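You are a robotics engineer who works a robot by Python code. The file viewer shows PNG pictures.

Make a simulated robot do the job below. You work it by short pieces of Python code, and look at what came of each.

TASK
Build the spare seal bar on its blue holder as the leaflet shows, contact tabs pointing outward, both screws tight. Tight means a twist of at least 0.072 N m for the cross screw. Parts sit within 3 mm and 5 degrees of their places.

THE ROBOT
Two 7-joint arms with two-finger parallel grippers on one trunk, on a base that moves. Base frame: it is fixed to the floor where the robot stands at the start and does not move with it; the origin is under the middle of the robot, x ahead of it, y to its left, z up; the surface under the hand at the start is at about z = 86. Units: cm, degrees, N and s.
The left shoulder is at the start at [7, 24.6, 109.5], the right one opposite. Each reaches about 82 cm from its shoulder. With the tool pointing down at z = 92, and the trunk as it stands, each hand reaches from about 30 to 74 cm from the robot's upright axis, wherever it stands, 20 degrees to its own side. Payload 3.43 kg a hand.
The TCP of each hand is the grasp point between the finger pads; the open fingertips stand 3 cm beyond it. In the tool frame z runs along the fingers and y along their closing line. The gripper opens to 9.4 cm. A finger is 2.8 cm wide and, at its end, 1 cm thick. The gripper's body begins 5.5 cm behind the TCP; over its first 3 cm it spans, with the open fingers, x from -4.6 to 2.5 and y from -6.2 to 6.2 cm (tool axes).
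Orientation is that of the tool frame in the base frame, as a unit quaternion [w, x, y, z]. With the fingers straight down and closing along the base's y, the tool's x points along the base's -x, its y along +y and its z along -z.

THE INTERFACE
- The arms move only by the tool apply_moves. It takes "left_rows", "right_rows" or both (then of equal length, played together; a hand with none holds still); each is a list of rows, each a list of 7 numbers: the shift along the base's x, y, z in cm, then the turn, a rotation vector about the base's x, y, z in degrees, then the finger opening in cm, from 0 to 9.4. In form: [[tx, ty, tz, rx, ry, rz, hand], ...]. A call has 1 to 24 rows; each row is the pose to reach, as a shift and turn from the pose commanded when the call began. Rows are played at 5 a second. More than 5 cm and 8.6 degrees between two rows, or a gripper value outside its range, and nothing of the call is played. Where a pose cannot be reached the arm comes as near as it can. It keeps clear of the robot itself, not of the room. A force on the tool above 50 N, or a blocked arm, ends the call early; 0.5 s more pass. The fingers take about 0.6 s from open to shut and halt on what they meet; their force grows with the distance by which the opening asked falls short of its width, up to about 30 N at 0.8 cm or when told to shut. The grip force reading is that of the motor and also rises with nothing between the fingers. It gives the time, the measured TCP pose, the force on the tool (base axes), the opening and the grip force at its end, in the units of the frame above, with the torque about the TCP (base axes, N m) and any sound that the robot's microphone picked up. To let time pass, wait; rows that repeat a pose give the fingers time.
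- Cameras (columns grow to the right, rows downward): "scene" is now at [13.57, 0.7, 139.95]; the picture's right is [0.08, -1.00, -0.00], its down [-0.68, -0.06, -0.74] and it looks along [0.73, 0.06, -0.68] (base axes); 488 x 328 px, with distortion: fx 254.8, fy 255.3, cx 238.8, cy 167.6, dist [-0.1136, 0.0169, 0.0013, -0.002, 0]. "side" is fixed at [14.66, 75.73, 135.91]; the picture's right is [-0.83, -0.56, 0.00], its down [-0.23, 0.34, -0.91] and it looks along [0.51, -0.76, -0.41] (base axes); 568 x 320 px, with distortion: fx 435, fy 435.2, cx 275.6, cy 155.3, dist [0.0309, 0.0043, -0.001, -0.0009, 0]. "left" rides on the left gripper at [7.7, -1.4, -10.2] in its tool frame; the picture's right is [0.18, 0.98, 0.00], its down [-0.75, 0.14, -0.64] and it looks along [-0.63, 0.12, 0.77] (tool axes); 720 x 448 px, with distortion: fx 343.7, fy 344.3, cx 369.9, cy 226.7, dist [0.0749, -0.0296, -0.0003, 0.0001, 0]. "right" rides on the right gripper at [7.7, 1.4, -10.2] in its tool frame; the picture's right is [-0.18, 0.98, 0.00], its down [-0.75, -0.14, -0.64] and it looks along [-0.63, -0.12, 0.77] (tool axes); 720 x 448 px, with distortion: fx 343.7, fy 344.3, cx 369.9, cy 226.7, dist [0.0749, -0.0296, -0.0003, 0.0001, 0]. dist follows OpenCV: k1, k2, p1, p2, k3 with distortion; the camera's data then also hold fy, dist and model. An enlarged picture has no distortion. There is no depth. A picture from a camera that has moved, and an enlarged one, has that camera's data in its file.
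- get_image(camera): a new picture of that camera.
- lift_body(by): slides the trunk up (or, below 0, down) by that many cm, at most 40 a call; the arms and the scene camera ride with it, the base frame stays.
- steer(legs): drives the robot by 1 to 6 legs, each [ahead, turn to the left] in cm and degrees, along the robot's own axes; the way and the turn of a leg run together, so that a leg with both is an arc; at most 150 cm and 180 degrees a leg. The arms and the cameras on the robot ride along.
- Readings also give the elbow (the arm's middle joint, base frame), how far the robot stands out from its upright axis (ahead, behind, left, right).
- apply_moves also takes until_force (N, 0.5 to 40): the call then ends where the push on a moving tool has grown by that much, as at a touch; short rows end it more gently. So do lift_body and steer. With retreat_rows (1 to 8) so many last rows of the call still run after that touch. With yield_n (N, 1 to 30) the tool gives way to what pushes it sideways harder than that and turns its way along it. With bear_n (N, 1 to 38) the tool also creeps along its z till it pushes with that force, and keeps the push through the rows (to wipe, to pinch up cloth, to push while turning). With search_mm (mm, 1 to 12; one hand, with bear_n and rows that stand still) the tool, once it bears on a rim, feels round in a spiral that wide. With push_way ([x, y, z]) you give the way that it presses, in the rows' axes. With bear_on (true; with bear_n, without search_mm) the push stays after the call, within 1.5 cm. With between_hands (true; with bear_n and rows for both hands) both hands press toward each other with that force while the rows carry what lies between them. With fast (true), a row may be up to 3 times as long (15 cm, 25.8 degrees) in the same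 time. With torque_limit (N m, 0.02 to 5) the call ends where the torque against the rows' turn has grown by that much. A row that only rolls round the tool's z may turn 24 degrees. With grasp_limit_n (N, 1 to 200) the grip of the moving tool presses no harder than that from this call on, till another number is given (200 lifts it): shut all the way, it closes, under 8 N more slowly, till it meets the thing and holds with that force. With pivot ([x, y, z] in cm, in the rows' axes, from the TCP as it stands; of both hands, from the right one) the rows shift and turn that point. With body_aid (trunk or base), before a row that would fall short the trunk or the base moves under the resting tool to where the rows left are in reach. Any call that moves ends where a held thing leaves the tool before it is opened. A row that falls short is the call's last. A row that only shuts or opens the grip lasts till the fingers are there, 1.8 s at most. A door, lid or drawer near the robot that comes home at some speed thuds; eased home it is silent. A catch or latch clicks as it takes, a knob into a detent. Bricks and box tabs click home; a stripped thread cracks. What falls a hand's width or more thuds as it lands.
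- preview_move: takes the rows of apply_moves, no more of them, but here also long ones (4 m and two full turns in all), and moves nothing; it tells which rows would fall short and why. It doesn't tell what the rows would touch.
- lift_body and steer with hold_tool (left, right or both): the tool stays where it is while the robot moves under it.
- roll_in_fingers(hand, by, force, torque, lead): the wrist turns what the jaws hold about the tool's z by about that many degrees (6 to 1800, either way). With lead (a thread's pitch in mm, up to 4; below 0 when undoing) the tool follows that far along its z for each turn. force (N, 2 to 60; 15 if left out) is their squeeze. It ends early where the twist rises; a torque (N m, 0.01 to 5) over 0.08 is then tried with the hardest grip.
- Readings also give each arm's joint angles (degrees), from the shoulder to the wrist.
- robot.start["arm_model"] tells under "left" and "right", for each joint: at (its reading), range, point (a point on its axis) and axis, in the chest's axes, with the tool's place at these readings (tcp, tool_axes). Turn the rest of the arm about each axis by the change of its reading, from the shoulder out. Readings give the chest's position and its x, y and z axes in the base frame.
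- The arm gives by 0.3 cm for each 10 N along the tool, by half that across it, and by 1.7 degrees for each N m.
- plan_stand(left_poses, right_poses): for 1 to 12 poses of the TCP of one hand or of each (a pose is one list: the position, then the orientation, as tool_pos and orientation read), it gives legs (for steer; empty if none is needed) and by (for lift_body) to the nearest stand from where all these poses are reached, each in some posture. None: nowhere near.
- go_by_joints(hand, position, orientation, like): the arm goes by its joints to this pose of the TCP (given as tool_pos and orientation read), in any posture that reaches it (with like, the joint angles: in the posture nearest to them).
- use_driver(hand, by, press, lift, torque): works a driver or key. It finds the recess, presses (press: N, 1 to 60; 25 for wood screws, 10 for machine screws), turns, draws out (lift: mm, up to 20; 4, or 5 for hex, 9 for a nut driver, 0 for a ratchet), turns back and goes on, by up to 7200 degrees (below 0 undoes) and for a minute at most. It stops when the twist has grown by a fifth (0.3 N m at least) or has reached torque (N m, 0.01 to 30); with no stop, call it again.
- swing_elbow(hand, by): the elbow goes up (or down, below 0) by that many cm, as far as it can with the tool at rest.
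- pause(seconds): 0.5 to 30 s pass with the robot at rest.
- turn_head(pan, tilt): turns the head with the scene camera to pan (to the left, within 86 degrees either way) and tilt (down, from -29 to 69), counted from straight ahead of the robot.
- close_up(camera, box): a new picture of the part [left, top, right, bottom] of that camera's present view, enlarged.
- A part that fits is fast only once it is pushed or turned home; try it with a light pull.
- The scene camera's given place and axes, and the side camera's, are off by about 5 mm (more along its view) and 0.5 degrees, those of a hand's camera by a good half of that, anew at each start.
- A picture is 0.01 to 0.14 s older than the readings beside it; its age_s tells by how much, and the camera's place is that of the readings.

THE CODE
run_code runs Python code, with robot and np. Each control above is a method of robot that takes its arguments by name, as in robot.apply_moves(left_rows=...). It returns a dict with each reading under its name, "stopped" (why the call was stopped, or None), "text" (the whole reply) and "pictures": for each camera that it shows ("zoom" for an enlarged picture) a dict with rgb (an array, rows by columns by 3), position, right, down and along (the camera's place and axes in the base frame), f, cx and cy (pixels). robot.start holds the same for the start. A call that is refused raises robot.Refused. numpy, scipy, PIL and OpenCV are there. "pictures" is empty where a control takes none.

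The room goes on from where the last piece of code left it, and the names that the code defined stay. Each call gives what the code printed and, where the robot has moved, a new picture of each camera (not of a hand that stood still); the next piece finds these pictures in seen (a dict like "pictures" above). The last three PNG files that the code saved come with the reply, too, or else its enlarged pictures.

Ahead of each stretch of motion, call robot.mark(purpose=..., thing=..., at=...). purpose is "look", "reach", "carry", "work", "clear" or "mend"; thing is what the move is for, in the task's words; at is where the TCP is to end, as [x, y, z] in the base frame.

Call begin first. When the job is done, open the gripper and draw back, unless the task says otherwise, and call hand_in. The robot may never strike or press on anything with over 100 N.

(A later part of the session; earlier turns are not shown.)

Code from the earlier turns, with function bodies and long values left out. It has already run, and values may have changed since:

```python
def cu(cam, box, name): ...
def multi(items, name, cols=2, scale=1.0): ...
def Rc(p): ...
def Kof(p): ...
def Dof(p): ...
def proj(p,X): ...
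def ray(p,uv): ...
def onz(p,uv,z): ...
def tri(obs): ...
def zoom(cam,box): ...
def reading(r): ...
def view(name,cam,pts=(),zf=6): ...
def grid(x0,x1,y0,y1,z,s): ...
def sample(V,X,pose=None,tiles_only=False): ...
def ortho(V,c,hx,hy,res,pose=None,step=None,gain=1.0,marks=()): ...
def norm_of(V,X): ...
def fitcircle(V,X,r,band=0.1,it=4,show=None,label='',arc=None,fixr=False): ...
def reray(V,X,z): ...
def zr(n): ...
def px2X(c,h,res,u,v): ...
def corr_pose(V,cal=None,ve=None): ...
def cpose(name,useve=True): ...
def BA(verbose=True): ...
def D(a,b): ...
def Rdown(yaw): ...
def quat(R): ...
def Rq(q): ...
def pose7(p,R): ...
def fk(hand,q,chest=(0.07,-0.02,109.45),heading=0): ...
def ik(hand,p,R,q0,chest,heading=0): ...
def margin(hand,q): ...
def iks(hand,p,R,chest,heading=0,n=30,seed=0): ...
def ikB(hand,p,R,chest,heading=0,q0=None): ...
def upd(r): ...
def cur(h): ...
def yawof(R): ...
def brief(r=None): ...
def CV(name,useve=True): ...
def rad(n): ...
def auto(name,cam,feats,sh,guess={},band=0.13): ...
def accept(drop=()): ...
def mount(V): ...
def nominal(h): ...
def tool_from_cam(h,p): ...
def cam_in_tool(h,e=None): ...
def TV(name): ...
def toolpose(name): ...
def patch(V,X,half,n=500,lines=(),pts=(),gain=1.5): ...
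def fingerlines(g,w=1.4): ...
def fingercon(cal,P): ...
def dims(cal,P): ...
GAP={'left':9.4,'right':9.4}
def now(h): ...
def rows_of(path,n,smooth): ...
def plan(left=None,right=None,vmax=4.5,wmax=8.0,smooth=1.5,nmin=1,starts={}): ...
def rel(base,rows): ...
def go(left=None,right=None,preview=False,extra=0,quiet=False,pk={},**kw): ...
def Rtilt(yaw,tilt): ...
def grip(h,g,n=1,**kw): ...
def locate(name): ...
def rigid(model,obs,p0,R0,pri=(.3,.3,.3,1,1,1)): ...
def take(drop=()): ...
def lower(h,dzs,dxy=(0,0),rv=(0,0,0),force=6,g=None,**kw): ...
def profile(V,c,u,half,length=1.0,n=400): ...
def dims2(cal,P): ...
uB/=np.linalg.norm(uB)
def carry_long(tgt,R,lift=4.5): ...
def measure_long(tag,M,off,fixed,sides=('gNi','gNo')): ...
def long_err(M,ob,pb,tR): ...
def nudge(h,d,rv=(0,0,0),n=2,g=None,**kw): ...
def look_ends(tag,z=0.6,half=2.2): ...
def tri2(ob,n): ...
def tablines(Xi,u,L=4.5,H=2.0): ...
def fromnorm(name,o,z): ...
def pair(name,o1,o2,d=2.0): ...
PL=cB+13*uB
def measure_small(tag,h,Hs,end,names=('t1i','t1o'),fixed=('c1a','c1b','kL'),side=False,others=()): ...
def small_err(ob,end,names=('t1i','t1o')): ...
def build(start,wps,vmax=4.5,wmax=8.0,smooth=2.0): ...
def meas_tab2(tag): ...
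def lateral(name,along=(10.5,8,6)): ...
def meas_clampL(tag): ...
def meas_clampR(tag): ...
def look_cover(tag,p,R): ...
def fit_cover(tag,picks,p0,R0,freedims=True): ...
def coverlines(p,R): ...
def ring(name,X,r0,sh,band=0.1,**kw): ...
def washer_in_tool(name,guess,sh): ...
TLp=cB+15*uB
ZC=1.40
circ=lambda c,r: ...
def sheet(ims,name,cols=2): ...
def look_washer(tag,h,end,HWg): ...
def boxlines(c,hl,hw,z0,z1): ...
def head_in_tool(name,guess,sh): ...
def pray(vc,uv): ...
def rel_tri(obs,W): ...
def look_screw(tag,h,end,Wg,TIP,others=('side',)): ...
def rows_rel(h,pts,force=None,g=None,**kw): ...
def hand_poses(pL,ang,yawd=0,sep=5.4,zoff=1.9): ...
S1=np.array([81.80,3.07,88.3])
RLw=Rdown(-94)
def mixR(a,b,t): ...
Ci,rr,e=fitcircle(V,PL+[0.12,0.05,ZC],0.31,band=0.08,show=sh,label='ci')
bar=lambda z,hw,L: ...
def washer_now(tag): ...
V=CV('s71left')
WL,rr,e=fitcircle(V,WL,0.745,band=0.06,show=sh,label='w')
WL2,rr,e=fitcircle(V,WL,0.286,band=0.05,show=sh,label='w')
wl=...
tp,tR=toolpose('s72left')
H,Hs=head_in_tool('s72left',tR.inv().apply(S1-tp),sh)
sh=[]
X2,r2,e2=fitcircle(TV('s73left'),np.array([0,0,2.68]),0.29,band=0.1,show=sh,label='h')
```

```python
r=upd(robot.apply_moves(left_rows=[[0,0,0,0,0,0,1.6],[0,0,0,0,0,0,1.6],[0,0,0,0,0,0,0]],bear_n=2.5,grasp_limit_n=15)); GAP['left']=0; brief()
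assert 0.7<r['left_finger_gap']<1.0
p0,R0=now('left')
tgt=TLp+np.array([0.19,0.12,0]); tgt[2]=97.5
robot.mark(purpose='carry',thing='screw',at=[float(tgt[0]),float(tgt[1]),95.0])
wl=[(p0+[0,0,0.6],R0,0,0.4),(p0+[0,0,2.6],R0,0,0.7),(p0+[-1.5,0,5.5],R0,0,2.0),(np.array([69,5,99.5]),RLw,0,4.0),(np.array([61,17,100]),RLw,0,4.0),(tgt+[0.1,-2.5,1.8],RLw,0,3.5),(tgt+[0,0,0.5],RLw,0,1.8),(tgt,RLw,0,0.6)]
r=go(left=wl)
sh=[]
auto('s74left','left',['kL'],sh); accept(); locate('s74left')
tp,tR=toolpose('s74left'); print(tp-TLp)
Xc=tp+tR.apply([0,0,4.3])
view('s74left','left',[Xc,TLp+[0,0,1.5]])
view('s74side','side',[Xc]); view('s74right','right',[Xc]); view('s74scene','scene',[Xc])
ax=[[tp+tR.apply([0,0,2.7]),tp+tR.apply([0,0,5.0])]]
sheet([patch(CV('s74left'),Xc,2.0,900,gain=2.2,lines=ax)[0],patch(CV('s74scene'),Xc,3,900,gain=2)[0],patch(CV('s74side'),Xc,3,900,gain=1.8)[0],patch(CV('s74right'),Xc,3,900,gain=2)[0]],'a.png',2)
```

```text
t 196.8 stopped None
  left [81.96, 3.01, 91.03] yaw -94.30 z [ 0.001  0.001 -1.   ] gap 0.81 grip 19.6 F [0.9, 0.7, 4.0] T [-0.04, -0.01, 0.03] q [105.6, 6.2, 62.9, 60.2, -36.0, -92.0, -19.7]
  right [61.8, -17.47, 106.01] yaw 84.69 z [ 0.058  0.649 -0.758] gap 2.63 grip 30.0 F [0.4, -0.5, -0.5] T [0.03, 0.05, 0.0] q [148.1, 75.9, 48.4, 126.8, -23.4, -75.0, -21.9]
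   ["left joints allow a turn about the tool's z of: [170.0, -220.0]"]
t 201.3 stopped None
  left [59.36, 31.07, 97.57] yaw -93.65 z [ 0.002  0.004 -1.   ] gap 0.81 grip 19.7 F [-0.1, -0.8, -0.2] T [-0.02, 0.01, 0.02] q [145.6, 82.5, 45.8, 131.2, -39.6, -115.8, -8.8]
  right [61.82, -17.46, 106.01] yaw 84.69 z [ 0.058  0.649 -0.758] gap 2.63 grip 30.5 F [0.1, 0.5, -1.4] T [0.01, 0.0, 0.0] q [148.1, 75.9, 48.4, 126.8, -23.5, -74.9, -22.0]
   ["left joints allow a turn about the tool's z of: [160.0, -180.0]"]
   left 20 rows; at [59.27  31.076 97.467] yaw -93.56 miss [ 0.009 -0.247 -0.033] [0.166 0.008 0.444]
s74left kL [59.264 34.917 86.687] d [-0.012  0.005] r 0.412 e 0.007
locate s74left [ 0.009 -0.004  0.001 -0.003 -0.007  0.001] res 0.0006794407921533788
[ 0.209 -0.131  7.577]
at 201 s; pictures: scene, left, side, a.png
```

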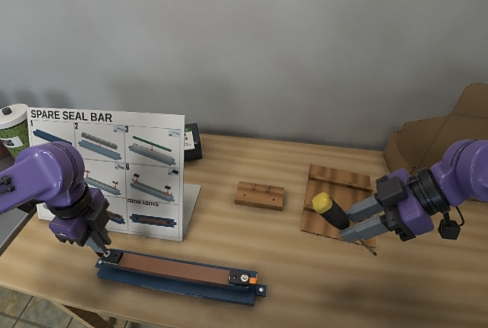

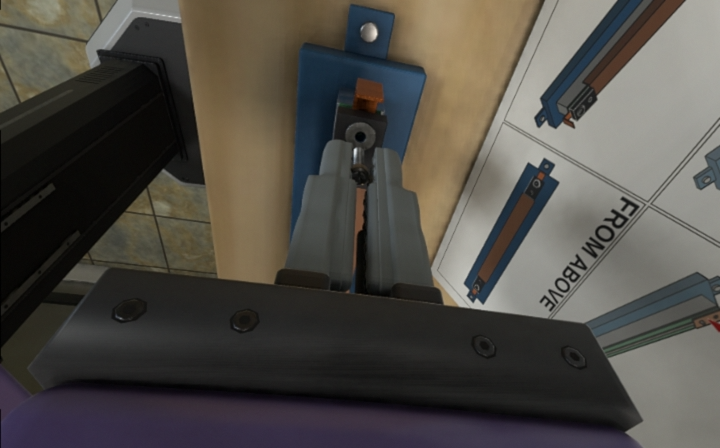

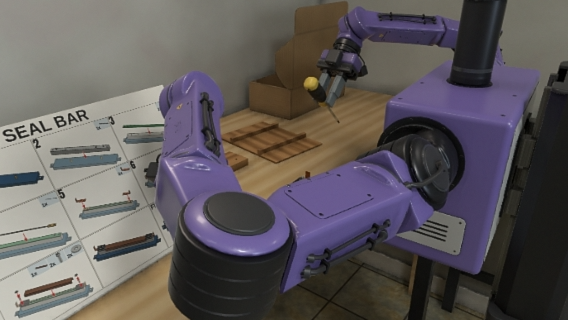

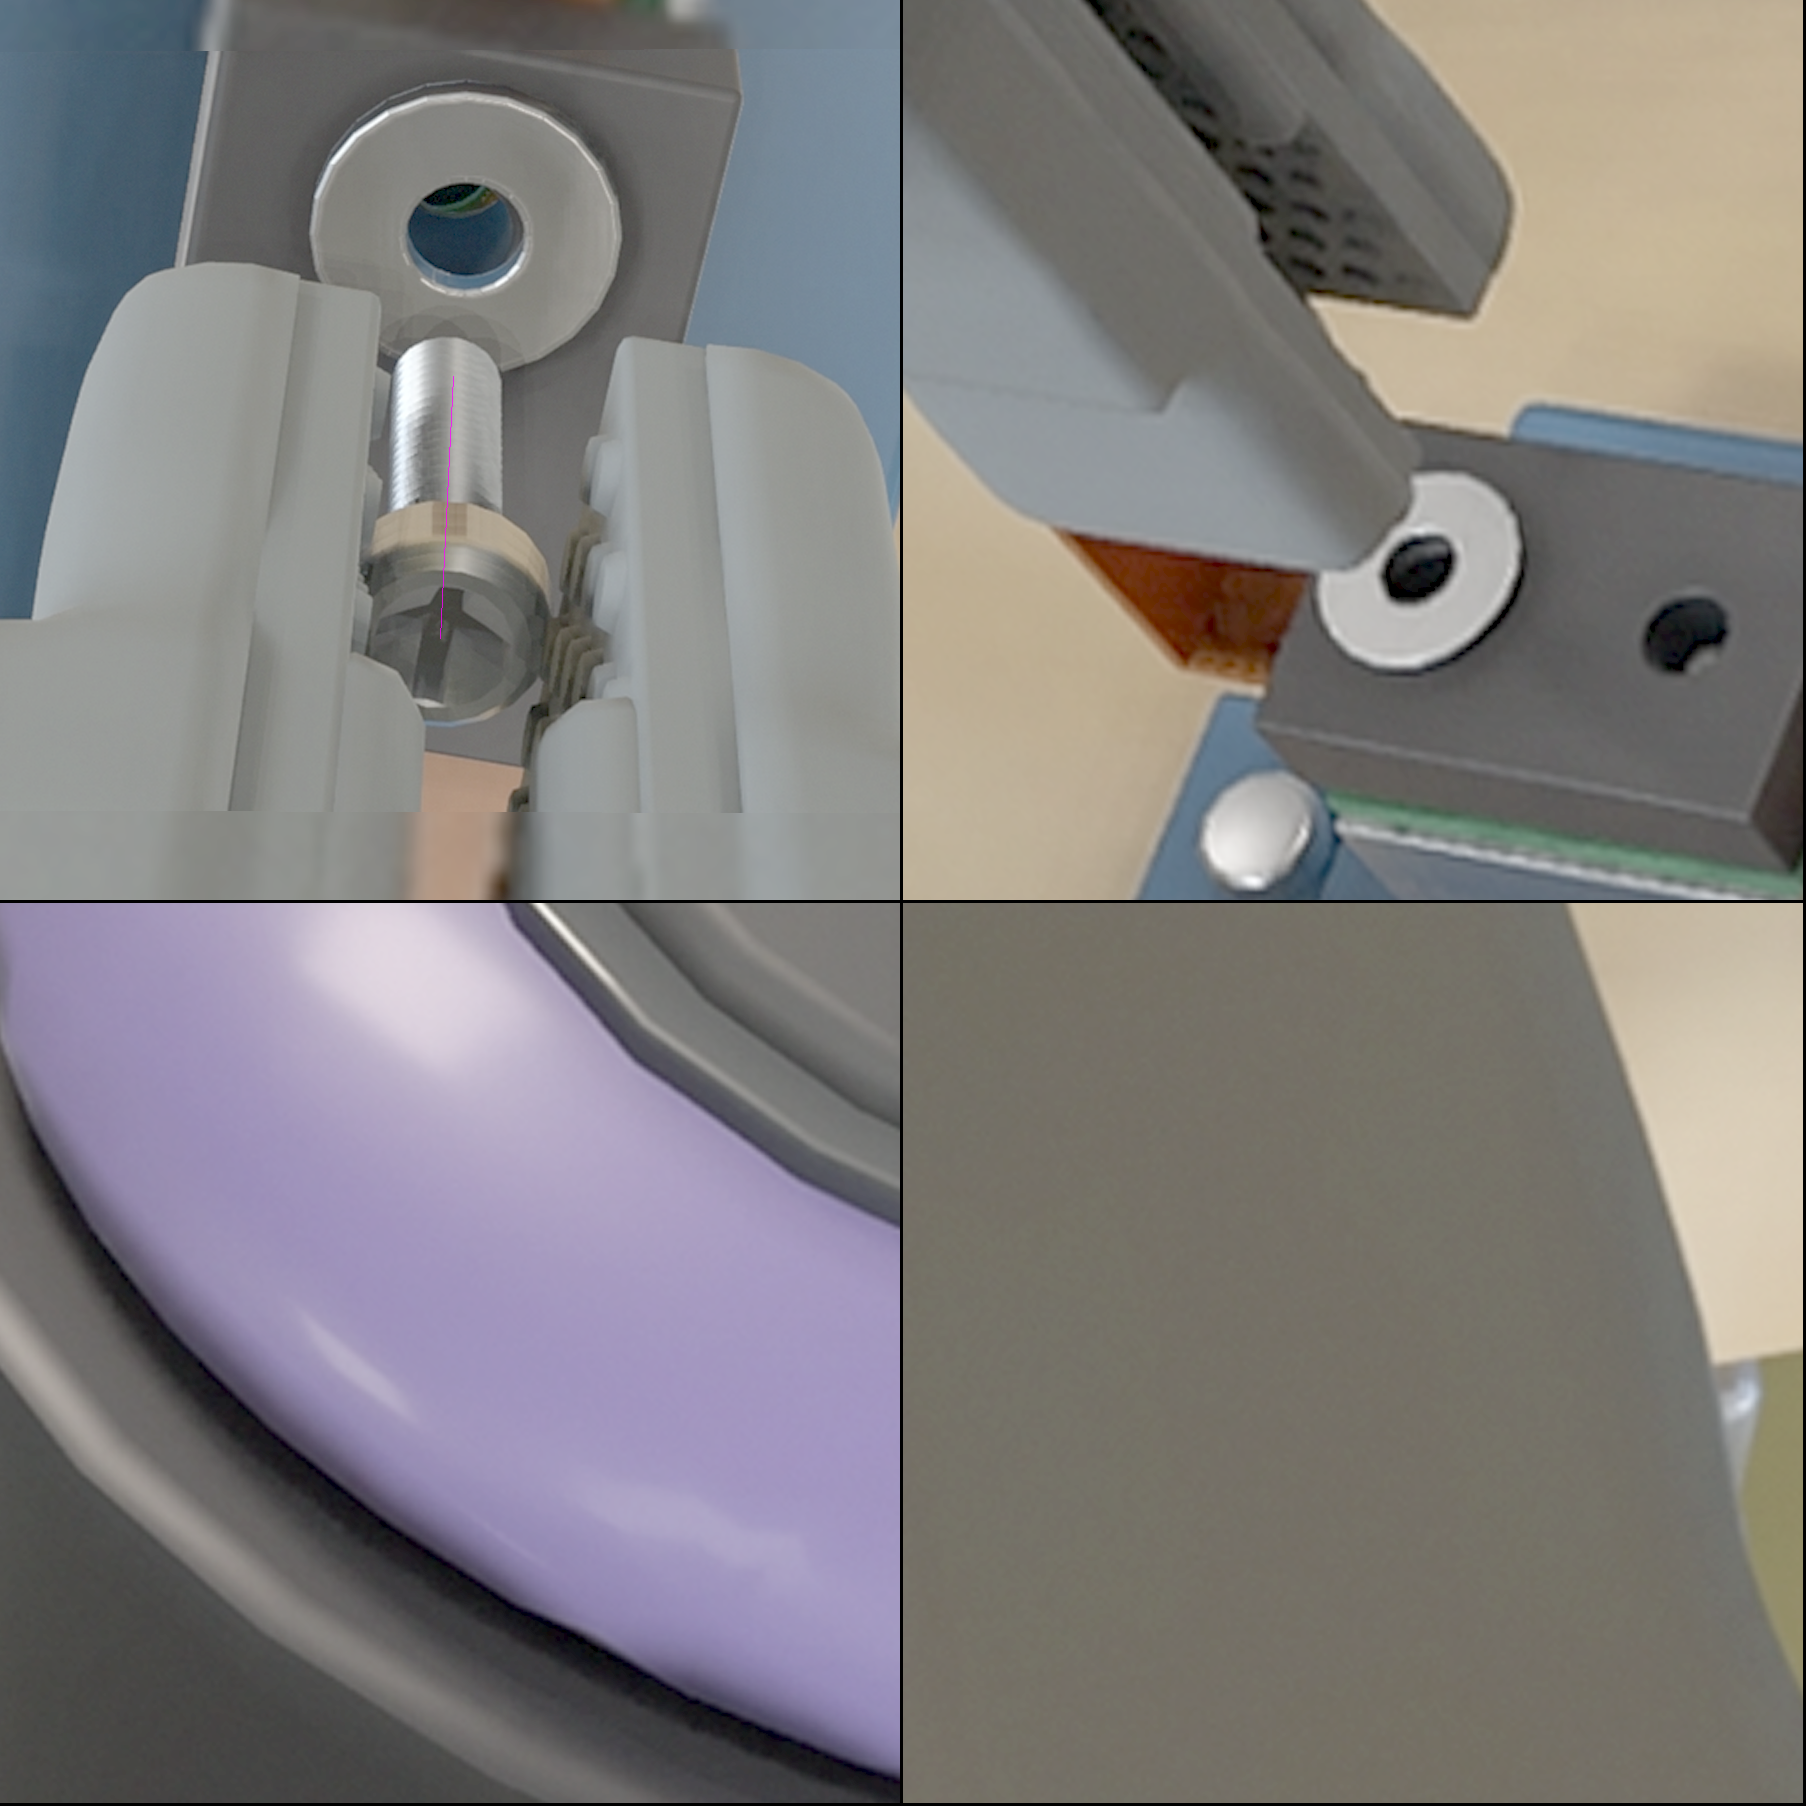

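```python
vl=patch(CV('s74left'),Xc,2.0,900)[1]
c=tR.inv().apply(vl['position']-tp)
dh=tR.inv().apply(pray(vl,(448,645))); dt=tR.inv().apply(pray(vl,(447,386)))
for zh in (2.62,2.68,2.74):
    Hh=c+dh*(zh-c[2])/dh[2]
    b=dt@(c-Hh); s=-b+np.sqrt(b*b-((c-Hh)@(c-Hh)-2.267**2)); Tt=c+dt*s
    print(zh,'head',Hh,'tip',Tt,'tilt',np.degrees((Tt-Hh)[:2]/2.267))
    if zh==2.68: TIPL=Tt.copy(); HEADL=Hh.copy()
sh=[]
WL,rr,e=fitcircle(CV('s74left'),WL,0.745,band=0.08,show=sh,label='w'); print(WL-TLp,rr,e)
print('tip - washer',tp+tR.apply(TIPL)-WL,'head-washer',tp+tR.apply(HEADL)-WL)
T=TV('s74left'); ax=(TIPL-HEADL)/2.267
sheet([patch(T,(TIPL+HEADL)/2,1.2,900,gain=2.4,lines=[circ(TIPL,.24),circ(HEADL,.366),circ(HEADL+ax*.4,.45)])[0]],'a.png',1)
```

```text
2.62 head [0.024 0.03  2.62 ] tip [ 0.007 -0.027  4.886] tilt [-0.444 -1.448]
2.68 head [-0.013  0.035  2.68 ] tip [-0.025 -0.023  4.946] tilt [-0.304 -1.473]
2.74 head [-0.049  0.04   2.74 ] tip [-0.056 -0.019  5.006] tilt [-0.164 -1.498]
[0.215 0.133 1.58 ] 0.7489239041307394 0.0015098020519886957
tip - washer [-0.03  -0.274  1.051] head-washer [ 0.029 -0.272  3.317]
at 201 s; pictures: a.png
```

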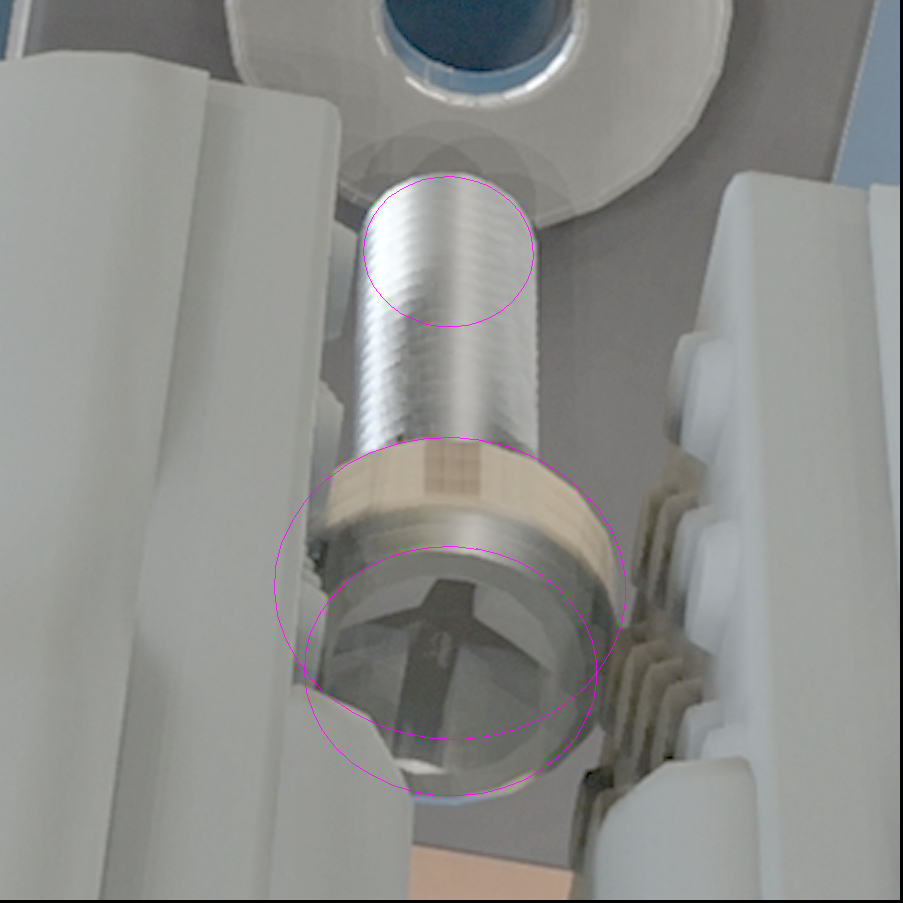

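```python
r=rows_rel('left',[(0.02,0.17,-0.35),(0.02,0.24,-0.6),(0.02,0.24,-0.72)],force=2)
tip,WL=look_screw('s75','left',1,WL,TIPL,('scene',))
```

```text
t 202.2 stopped None
  left [59.39, 31.28, 96.79] yaw -93.65 z [ 0.003  0.006 -1.   ] gap 0.81 grip 19.6 F [-0.6, 0.2, 0.0] T [-0.03, 0.0, -0.01] q [145.0, 83.3, 45.3, 131.4, -41.1, -115.3, -9.4]
  right [61.82, -17.46, 106.01] yaw 84.69 z [ 0.058  0.649 -0.758] gap 2.63 grip 30.0 F [-0.1, -0.6, -0.2] T [-0.01, -0.01, 0.0] q [148.1, 75.9, 48.4, 126.8, -23.5, -74.9, -22.0]
   ["left joints allow a turn about the tool's z of: [160.0, -180.0]"]
   cam-based [59.35  31.41  96.816] yaw -93.60 [ 0.002  0.003 -1.   ]
s75left kL [59.384 34.969 86.687] d [0.108 0.058] r 0.411 e 0.007
locate s75left [-0.083 -0.042  0.006 -0.03   0.053 -0.011] res 0.0062556256714360985
tip - thread [0.168 0.151 1.988]  washer - thread [0.209 0.136 1.58 ] r 0.752 e 0.009  tip - washer [-0.04   0.015  0.408]
at 202 s; pictures: scene, left, side, a.png
```

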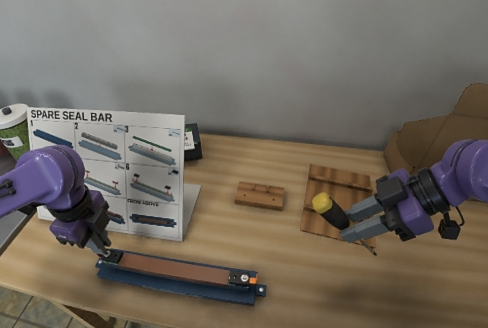

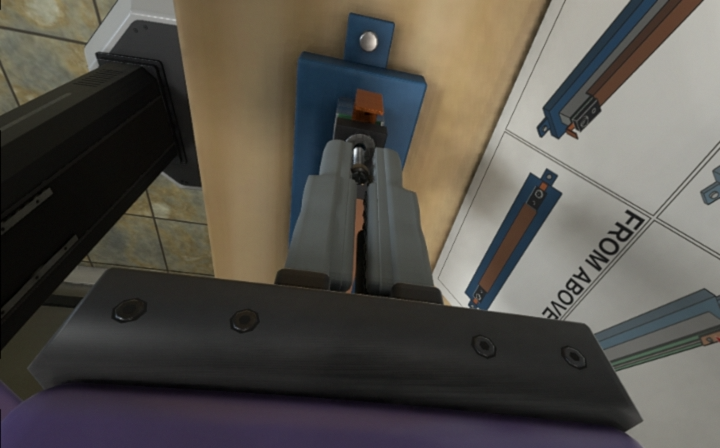

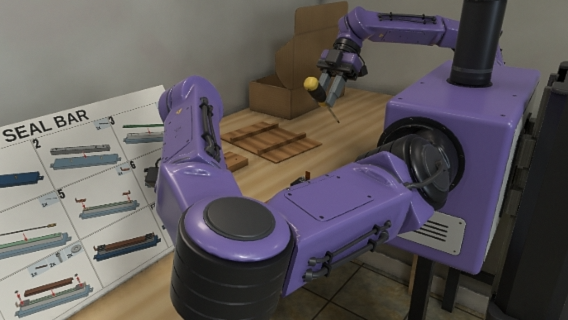

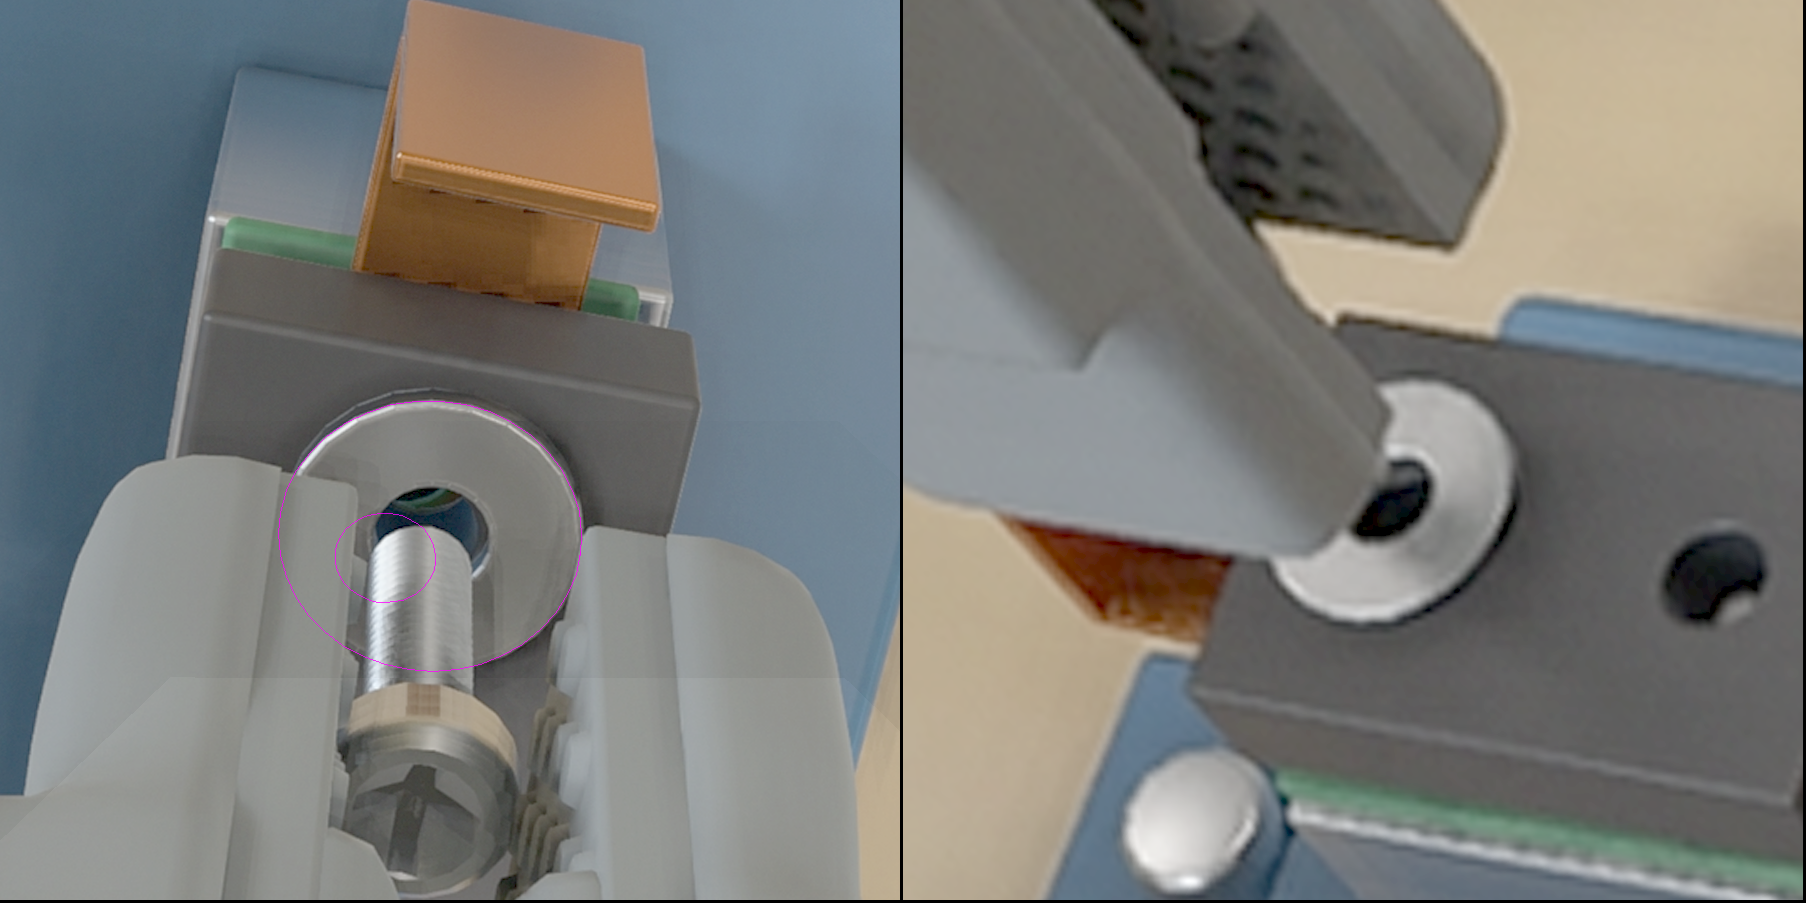

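```python
r=rows_rel('left',[(0.01,-0.02,-0.25),(0.01,-0.03,-0.5),(0.0,-0.05,-0.75),(-0.04,-0.09,-1.0),(-0.06,-0.1,-1.25)],force=2)
tip,WL2=look_screw('s76','left',1,WL-[0.05,0.05,0],TIPL,('scene',))
```

```text
t 203.9 stopped None
  left [59.28, 31.37, 95.52] yaw -93.65 z [ 0.002  0.004 -1.   ] gap 0.81 grip 19.6 F [-0.4, -0.7, 0.4] T [-0.02, -0.01, -0.02] q [143.5, 83.9, 44.2, 131.9, -44.3, -113.0, -10.7]
  right [61.81, -17.46, 106.01] yaw 84.69 z [ 0.058  0.649 -0.758] gap 2.63 grip 29.6 F [0.6, 0.4, -0.7] T [-0.01, 0.04, -0.02] q [148.1, 75.9, 48.4, 126.8, -23.5, -74.9, -22.0]
   ["left joints allow a turn about the tool's z of: [160.0, -190.0]"]
   cam-based [59.298 31.498 95.281] yaw -93.59 [ 0.002  0.004 -1.   ]
s76left kL [59.339 35.074 86.687] d [0.063 0.162] r 0.418 e 0.006
locate s76left [-0.049 -0.127  0.02  -0.069  0.031 -0.009] res 0.0066413602576013055
tip - thread [0.154 0.146 0.472]  washer - thread [0.138 0.051 1.58 ] r 0.734 e 0.019  tip - washer [ 0.016  0.095 -1.108]
at 204 s; pictures: scene, left, side, a.png
```

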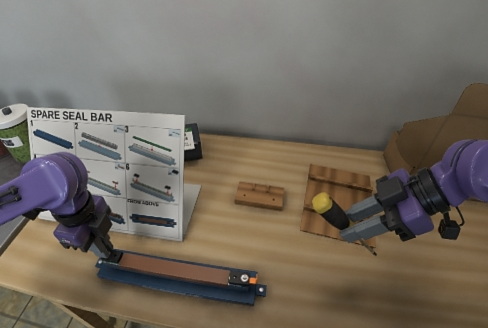

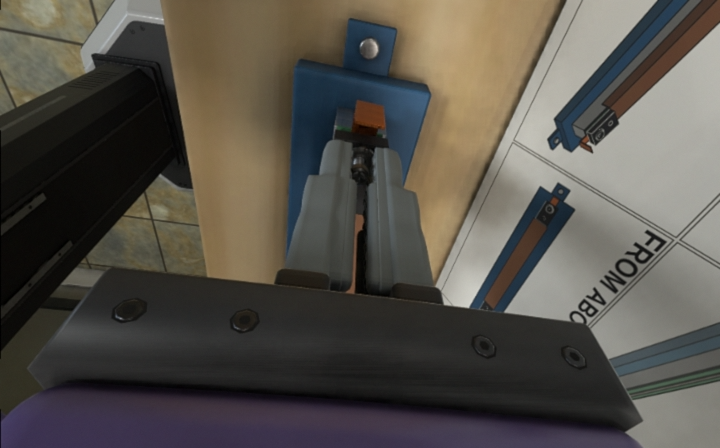

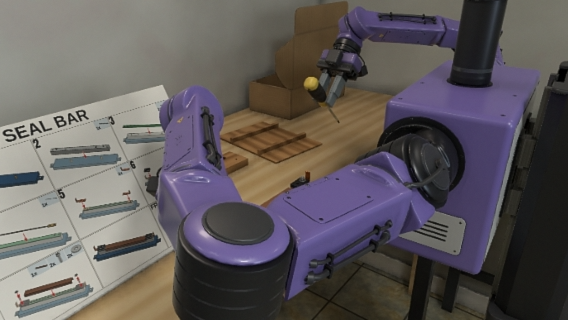

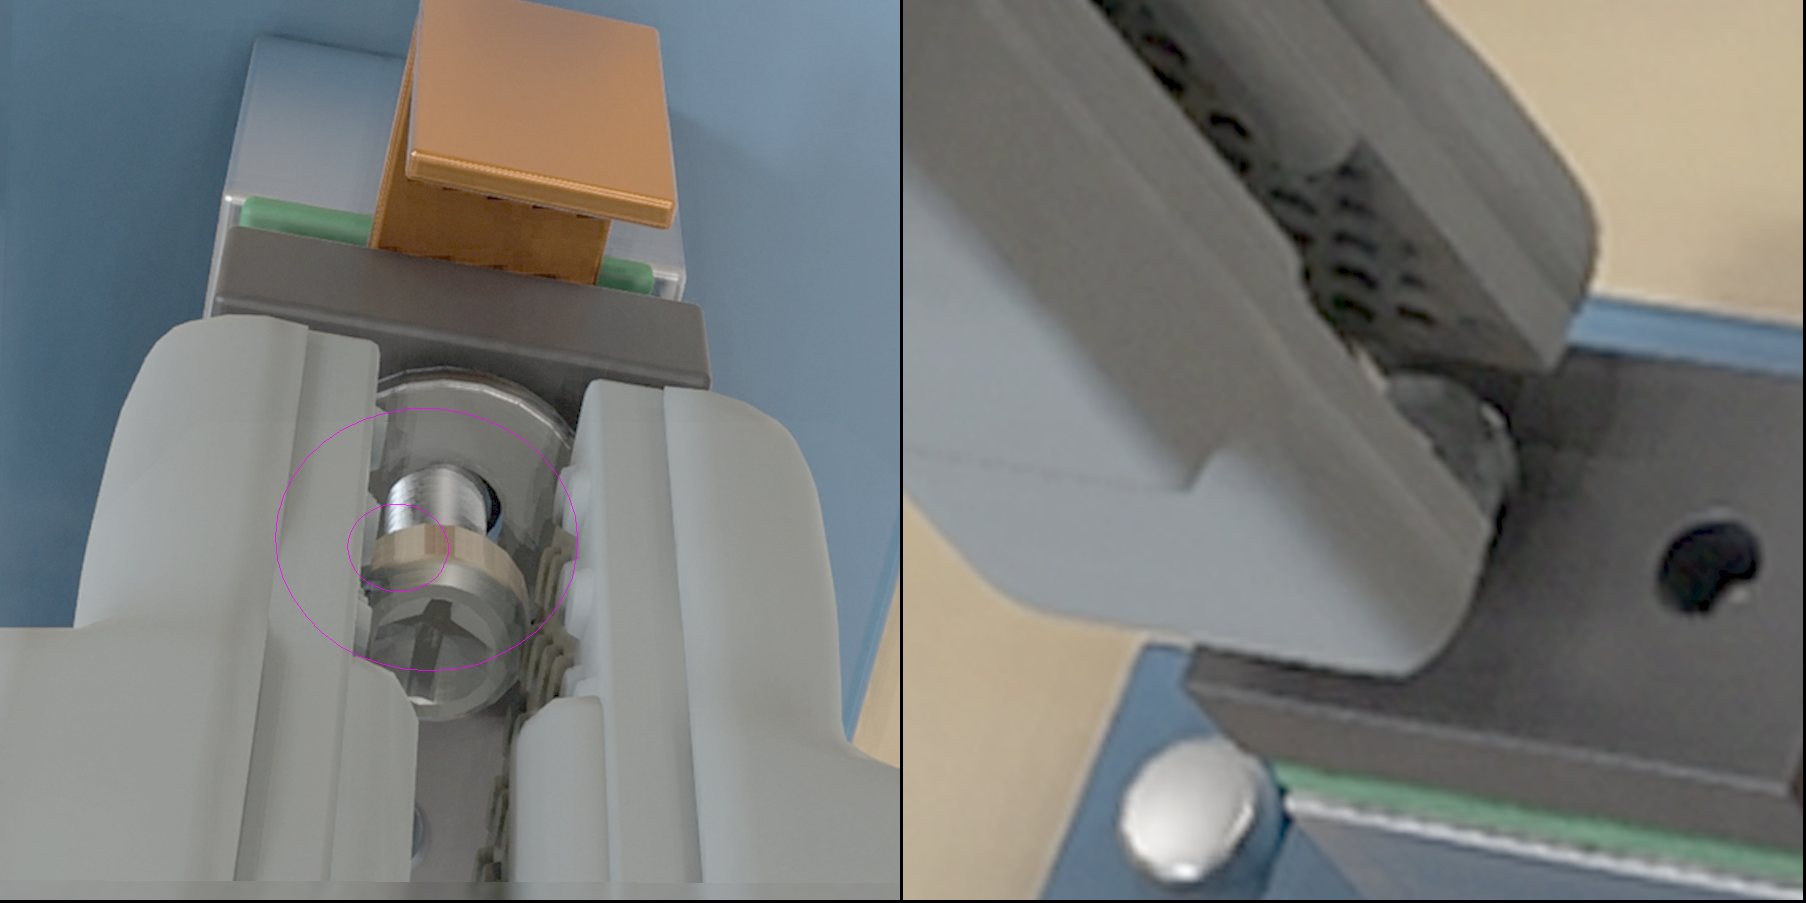

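```python
r=rows_rel('left',[(-0.08,-0.13,0.0),(-0.12,-0.2,-0.03)],force=2.5)
tip,WL2=look_screw('s77','left',1,TLp+[0.1,0.05,1.58],TIPL,('scene',))
```

```text
t 204.7 stopped None
  left [59.23, 30.91, 95.41] yaw -93.65 z [ 0.002  0.007 -1.   ] gap 0.81 grip 19.9 F [0.5, -0.3, 0.6] T [0.03, 0.02, -0.02] q [143.6, 83.8, 44.2, 132.4, -44.3, -112.9, -10.2]
  right [61.82, -17.46, 106.01] yaw 84.69 z [ 0.058  0.649 -0.758] gap 2.63 grip 29.9 F [-0.2, 0.5, -0.7] T [-0.03, 0.01, -0.03] q [148.1, 75.9, 48.4, 126.8, -23.5, -74.9, -22.0]
   ["left joints allow a turn about the tool's z of: [160.0, -190.0]"]
   cam-based [59.127 31.151 95.284] yaw -93.63 [ 0.     0.003 -1.   ]
s77left kL [59.323 34.946 86.687] d [0.047 0.034] r 0.416 e 0.008
locate s77left [-0.036 -0.026  0.004 -0.018  0.023 -0.006] res 0.0031255778459297234
tip - thread [-0.01  -0.089  0.452]  washer - thread [-0.     0.036  1.58 ] r 0.753 e 0.013  tip - washer [-0.01  -0.124 -1.128]
at 205 s; pictures: scene, side, a.png
```

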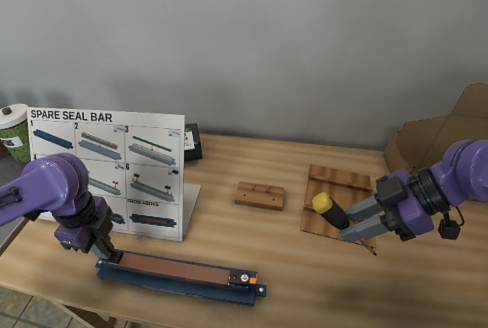

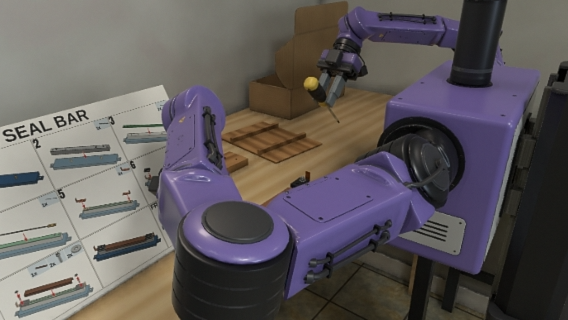

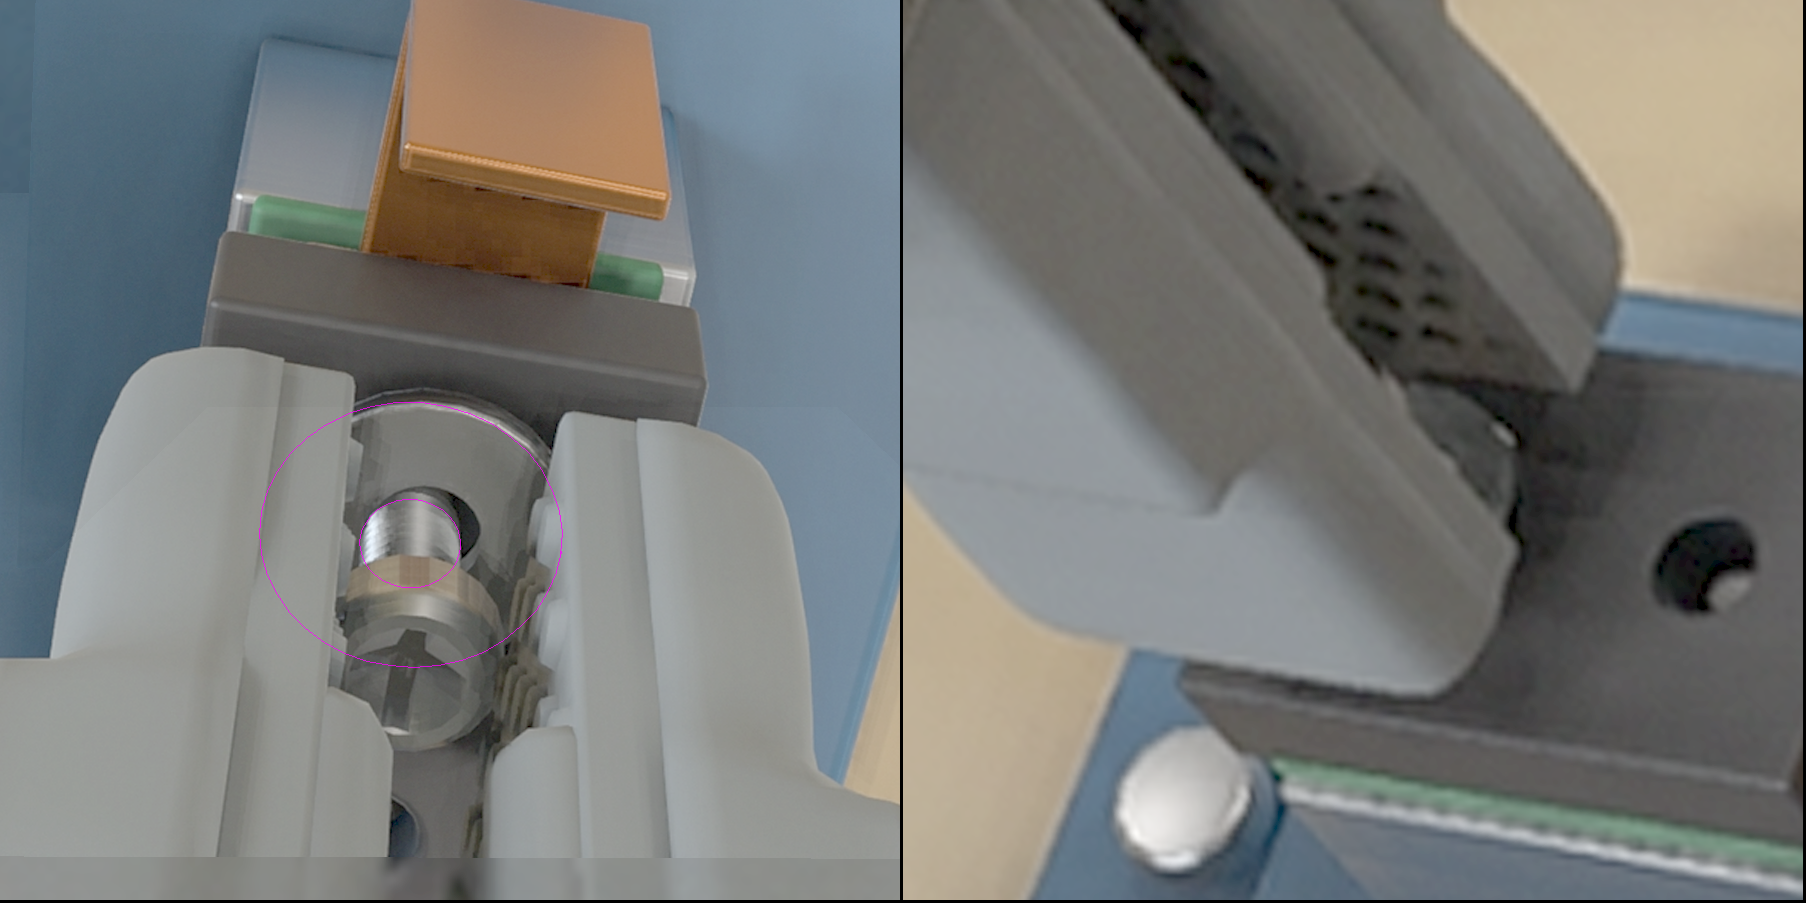

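```python
r=rows_rel('left',[(0.0,0.01,-0.15),(0.0,0.02,-0.3),(0,0.02,-0.43),(0,0.02,-0.55),(0,0.02,-0.67),(0,0.02,-0.78)],force=2.5)
tip,WL2=look_screw('s78','left',1,TLp+[0.05,0.05,1.58],TIPL,('scene',))
```

```text
t 206.5 stopped stopped in row 6 (left hand): the force on the tool changed by as much as was asked; the commanded pose now lies on the row's line, as far along as the tool got
  left [59.26, 31.03, 94.96] yaw -93.65 z [ 0.002  0.007 -1.   ] gap 0.81 grip 19.9 F [0.4, 0.1, 0.4] T [0.0, -0.01, -0.03] q [143.0, 83.8, 43.8, 132.4, -45.5, -112.0, -10.7]
  right [61.81, -17.45, 106.01] yaw 84.69 z [ 0.058  0.649 -0.758] gap 2.63 grip 30.2 F [-0.5, 0.3, -1.1] T [0.02, 0.02, 0.03] q [148.1, 75.9, 48.4, 126.8, -23.5, -74.9, -22.0]
   ["left joints allow a turn about the tool's z of: [160.0, -190.0]", "stopped in row 6 (left hand): the force on the tool changed by as much as was asked; the commanded pose now lies on the row's line, as far along as the tool got"]
   cam-based [59.101 31.089 94.872] yaw -93.63 [ 0.002  0.005 -1.   ]
s78left kL [59.251 34.829 86.687] d [-0.024 -0.083] r 0.436 e 0.009
locate s78left [ 0.019  0.063 -0.012  0.04  -0.012  0.004] res 0.004084459897395805
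tip - thread [ 0.037 -0.039  0.017]  washer - thread [ 0.011 -0.004  1.58 ] r 0.748 e 0.020  tip - washer [ 0.026 -0.035 -1.563]
at 207 s; pictures: scene, left, side, a.png
```

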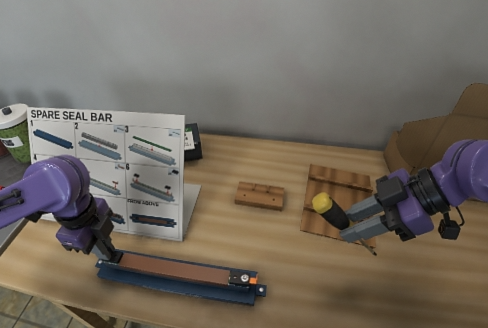

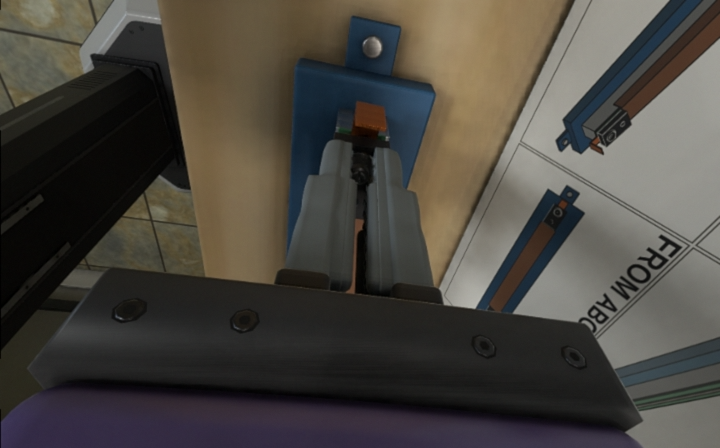

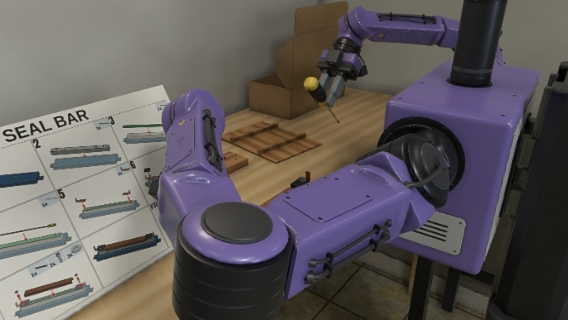

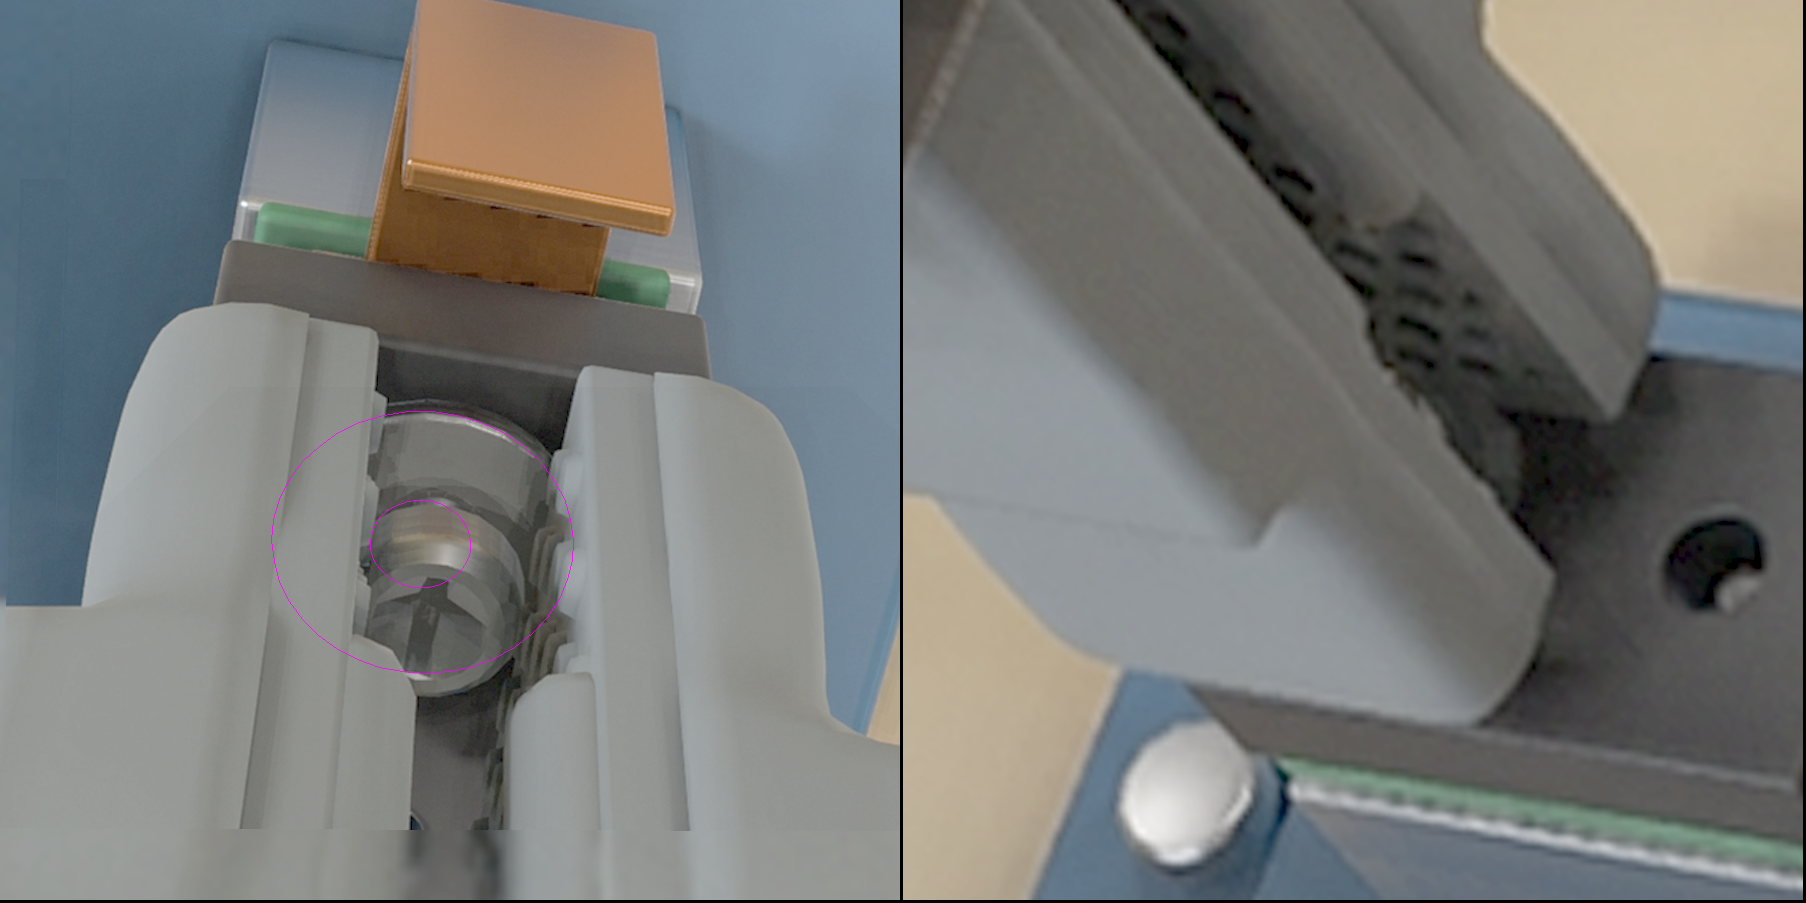

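```python
p0,R0=now('left')
robot.mark(purpose='work',thing='screw',at=[float(x) for x in p0])
r=upd(robot.roll_in_fingers(hand='left',by=360,force=12,torque=0.05,lead=0.8)); brief(); GAP['left']=r['left_finger_gap']
print(now('left')[0], r['left_elbow'])
for c in ('left','scene','side','right'): view('s79'+c,c,[TLp+[0,0,1.8]])
sheet([patch(CV('s79'+c),TLp+[0,0,1.8],2.5,640,gain=2.2)[0] for c in ('left','scene','side')],'a.png',3)
```

```text
t 231.1 stopped None
  left [59.18, 31.17, 94.9] yaw -93.89 z [ 0.002  0.004 -1.   ] gap 1.51 grip 0.1 F [0.4, 0.7, 0.3] T [0.02, -0.02, 0.02] q [155.0, 82.5, 31.3, 132.7, -46.1, -109.3, -12.5]
  right [61.82, -17.46, 106.01] yaw 84.69 z [ 0.058  0.649 -0.758] gap 2.65 grip 29.5 F [-0.2, 0.8, -0.8] T [-0.01, 0.0, -0.04] q [148.1, 75.9, 48.4, 126.8, -23.5, -74.9, -22.0]
   ['fingers rolled: 360.0', 'strokes: 4']
[59.094 31.288 94.723] [33.91, 53.32, 113.62]
at 231 s; pictures: scene, left, side, a.png
```

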